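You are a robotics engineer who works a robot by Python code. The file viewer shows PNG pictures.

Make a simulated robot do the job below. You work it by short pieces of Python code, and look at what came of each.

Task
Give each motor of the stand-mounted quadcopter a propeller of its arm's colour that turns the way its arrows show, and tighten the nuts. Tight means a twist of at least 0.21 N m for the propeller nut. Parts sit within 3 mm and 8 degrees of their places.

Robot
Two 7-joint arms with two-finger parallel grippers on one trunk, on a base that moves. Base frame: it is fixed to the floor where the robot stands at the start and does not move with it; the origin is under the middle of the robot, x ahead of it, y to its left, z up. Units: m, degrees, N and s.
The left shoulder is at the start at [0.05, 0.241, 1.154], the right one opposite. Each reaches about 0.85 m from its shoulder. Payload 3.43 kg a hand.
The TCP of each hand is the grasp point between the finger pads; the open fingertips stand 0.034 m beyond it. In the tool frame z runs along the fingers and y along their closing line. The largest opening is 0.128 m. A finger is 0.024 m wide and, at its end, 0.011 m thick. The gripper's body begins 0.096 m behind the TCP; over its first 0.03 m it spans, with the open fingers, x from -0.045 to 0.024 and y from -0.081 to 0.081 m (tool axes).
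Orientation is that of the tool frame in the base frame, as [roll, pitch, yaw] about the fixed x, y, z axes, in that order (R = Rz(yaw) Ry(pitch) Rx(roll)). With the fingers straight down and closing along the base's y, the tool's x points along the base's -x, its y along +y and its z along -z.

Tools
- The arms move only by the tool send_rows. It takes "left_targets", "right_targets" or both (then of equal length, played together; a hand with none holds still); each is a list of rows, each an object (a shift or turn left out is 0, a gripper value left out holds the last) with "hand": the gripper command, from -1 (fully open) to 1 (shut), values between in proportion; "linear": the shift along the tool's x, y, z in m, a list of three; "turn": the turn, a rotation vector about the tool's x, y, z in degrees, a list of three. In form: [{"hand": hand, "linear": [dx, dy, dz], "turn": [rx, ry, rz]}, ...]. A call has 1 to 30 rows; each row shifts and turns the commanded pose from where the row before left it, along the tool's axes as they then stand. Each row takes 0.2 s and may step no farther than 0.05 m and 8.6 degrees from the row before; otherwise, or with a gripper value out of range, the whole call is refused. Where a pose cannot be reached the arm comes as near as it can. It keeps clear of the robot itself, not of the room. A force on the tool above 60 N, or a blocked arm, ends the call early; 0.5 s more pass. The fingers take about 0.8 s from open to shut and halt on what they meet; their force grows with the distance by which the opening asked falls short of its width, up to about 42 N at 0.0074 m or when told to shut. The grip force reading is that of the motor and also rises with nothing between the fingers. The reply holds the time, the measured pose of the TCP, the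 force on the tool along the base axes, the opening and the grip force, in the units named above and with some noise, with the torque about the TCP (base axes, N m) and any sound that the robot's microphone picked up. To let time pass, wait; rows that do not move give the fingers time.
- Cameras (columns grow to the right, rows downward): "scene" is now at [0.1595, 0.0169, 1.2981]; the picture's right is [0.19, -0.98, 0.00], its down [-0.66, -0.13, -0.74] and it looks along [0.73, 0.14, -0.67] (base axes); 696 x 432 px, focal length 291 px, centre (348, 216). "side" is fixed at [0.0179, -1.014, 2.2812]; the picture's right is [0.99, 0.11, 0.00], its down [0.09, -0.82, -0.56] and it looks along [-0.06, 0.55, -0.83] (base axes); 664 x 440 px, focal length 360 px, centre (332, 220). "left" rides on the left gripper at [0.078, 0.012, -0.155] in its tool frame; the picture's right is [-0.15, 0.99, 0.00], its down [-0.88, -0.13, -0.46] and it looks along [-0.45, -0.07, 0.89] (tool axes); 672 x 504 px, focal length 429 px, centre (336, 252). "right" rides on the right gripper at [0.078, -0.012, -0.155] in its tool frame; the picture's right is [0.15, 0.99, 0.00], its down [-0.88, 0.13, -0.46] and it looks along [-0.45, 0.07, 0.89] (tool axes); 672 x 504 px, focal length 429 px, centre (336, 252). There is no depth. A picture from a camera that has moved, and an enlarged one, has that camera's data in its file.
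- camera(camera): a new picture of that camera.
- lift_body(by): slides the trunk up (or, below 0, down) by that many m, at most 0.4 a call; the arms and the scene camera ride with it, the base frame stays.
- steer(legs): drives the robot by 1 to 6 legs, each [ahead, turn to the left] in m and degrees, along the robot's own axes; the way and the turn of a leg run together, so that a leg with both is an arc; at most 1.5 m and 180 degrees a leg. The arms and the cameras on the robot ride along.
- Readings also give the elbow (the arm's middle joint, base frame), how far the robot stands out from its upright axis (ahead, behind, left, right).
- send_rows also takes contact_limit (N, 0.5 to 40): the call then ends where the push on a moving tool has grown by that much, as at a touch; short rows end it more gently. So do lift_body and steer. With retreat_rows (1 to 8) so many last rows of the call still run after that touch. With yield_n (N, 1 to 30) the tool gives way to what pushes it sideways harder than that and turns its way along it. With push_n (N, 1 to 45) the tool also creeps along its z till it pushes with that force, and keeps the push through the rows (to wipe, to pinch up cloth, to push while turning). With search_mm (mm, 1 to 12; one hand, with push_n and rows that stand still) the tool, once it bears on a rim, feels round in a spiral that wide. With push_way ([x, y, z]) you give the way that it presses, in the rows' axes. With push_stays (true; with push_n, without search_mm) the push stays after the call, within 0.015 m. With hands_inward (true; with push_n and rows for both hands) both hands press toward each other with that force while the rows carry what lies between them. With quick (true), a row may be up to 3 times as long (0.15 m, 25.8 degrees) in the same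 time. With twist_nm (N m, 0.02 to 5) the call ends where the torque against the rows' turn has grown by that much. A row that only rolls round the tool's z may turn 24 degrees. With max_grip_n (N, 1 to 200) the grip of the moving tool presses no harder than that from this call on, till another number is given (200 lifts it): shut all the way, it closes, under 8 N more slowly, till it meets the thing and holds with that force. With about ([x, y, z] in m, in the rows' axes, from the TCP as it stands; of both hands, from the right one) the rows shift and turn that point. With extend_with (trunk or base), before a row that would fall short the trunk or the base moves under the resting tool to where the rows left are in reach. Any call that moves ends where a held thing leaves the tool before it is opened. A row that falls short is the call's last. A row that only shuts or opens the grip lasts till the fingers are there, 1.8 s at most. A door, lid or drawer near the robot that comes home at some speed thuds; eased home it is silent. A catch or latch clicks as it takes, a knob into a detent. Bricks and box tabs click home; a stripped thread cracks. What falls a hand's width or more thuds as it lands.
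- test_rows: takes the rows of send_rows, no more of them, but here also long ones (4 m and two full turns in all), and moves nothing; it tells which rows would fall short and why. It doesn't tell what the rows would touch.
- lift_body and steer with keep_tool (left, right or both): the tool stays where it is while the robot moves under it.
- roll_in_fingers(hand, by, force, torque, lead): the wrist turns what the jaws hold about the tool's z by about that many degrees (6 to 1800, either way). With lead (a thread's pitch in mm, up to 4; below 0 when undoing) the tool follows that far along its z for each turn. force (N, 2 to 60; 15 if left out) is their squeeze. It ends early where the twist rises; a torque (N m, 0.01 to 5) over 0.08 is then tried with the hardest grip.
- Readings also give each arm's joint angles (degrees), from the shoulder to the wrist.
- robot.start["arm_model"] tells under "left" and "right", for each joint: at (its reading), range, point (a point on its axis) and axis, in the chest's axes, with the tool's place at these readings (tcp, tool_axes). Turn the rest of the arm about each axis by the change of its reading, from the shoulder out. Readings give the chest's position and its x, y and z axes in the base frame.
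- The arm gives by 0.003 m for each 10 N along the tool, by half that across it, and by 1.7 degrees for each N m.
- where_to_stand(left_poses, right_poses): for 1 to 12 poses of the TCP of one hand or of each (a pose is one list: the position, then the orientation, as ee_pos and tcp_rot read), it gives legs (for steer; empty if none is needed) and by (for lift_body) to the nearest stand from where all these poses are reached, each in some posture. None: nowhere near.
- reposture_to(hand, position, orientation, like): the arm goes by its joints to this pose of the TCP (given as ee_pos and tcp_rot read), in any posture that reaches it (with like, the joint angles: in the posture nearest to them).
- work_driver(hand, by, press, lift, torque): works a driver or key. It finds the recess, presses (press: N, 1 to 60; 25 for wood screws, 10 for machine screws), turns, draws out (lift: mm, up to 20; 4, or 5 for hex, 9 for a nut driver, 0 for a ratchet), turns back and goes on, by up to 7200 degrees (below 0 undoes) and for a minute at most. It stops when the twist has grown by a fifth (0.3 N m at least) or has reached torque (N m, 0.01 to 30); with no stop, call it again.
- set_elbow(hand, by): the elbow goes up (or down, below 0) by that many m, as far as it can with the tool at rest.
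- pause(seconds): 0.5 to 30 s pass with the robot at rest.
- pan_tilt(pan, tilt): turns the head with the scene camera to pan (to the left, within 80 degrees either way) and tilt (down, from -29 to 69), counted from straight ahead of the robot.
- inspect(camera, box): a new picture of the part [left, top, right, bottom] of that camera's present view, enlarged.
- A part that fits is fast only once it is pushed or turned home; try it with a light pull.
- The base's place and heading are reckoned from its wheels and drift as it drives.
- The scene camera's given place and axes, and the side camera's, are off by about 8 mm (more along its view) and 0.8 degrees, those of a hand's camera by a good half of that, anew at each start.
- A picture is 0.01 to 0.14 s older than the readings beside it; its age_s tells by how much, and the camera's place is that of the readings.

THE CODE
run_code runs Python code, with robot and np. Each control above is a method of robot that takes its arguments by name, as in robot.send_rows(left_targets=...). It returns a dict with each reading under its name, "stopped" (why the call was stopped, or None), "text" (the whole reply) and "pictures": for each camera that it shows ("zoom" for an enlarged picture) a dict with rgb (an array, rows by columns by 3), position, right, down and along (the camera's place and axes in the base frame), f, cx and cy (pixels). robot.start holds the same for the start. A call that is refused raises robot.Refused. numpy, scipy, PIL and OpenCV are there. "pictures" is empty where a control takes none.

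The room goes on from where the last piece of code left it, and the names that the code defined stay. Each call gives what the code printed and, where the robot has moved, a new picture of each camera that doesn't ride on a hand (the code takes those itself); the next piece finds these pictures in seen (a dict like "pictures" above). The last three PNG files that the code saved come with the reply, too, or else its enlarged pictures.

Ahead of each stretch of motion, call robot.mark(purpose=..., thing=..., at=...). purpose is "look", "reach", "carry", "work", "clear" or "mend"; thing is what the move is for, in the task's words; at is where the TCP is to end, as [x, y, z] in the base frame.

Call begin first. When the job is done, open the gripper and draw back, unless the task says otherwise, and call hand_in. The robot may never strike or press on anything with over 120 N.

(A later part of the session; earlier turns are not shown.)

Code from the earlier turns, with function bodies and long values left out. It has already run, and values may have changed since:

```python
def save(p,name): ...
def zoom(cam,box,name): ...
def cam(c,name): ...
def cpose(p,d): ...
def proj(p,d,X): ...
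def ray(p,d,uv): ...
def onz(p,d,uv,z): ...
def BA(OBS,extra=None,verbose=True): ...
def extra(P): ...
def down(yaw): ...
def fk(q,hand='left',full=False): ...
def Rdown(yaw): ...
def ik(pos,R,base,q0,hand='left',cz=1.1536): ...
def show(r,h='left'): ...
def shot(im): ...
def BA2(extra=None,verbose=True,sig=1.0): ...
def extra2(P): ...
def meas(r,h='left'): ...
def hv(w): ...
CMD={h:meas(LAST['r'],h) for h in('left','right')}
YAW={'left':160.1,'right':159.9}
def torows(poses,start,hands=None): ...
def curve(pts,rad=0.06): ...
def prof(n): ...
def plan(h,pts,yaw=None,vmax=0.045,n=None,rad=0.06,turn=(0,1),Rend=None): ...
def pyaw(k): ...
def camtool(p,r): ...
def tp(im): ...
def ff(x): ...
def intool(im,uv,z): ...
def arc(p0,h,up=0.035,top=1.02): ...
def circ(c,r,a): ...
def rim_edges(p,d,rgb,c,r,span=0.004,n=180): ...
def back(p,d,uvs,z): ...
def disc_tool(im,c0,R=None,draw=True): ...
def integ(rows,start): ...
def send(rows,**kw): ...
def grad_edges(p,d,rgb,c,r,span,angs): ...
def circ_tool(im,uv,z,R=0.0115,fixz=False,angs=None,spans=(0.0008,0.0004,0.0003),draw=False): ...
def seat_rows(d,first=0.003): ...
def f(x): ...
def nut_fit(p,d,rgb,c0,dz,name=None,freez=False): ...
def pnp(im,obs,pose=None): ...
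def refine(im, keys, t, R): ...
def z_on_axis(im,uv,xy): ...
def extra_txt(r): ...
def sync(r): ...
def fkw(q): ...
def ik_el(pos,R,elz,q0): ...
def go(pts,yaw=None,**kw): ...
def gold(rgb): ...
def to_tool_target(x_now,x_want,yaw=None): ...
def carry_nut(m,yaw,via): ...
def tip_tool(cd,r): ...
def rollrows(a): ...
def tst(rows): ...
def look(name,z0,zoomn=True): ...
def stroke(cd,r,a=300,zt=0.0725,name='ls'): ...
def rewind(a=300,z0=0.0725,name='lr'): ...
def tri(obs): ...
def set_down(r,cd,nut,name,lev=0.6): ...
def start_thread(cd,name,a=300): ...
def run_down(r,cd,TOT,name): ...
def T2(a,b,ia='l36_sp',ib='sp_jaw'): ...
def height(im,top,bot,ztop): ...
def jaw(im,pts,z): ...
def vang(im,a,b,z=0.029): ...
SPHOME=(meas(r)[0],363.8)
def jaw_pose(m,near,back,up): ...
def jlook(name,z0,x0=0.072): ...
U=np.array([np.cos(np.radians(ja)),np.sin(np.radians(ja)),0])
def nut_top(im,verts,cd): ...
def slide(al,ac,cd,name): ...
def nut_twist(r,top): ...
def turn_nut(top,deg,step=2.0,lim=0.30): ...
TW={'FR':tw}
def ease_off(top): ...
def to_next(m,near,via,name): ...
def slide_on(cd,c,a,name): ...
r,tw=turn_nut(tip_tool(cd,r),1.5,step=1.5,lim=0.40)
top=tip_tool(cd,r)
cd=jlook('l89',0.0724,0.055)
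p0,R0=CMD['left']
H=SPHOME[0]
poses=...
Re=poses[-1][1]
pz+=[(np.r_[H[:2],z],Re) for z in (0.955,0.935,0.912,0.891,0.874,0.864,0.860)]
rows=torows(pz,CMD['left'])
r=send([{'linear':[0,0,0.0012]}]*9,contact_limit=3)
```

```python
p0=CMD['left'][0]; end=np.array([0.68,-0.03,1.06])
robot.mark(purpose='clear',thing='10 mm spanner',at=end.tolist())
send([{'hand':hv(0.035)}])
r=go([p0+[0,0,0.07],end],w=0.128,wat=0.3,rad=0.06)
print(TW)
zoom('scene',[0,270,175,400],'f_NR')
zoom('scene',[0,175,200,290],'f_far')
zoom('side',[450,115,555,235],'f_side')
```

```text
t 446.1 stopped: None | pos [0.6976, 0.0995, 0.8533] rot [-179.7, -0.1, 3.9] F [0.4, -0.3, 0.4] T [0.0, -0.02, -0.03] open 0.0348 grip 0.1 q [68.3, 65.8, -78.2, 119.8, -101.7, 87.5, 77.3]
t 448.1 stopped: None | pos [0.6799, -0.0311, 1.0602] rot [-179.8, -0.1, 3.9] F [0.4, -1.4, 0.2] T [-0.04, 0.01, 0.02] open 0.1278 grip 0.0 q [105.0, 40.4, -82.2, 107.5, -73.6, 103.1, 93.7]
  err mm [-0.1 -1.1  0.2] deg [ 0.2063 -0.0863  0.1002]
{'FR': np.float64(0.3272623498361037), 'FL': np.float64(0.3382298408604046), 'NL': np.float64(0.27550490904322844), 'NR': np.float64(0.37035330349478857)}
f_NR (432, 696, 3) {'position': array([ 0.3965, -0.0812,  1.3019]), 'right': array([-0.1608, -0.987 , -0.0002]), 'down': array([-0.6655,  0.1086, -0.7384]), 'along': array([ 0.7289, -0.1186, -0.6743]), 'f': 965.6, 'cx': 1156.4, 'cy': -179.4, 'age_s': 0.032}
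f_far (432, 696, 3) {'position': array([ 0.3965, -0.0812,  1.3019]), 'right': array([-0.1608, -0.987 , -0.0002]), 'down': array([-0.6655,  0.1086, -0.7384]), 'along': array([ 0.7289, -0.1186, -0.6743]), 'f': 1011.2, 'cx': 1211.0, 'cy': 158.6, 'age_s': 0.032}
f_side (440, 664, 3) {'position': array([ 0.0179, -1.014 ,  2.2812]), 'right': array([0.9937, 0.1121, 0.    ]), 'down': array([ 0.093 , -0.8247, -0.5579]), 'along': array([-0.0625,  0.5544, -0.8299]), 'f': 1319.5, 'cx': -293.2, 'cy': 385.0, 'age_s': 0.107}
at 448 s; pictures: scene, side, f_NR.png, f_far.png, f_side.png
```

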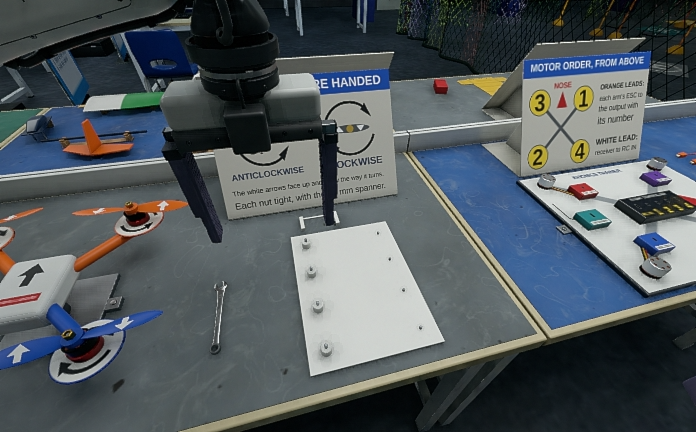

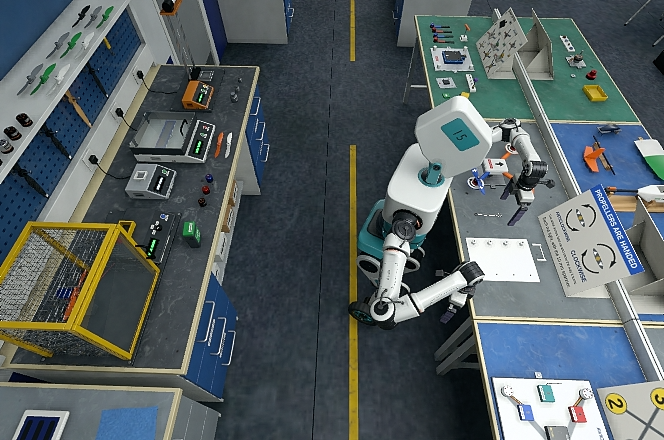

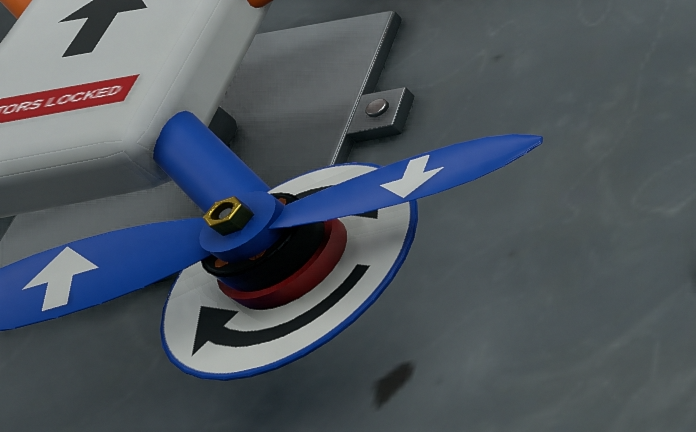

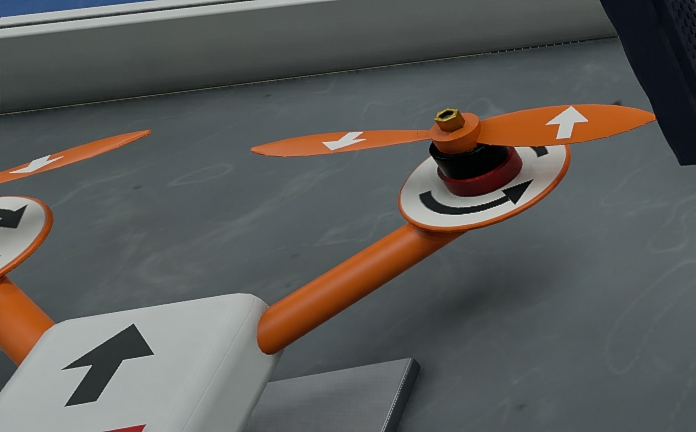

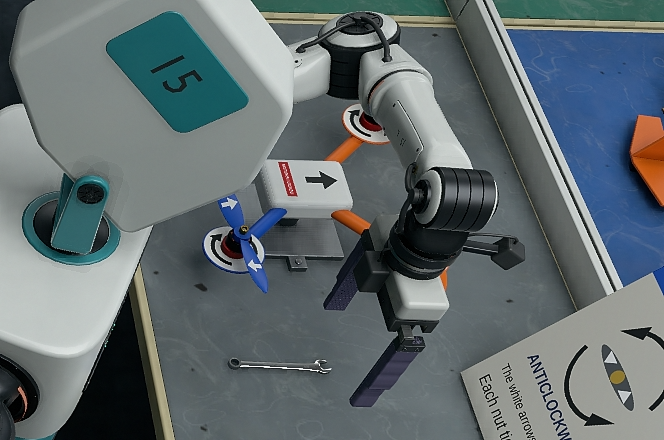

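Request:
hand_in()

```text
Handed in.
```

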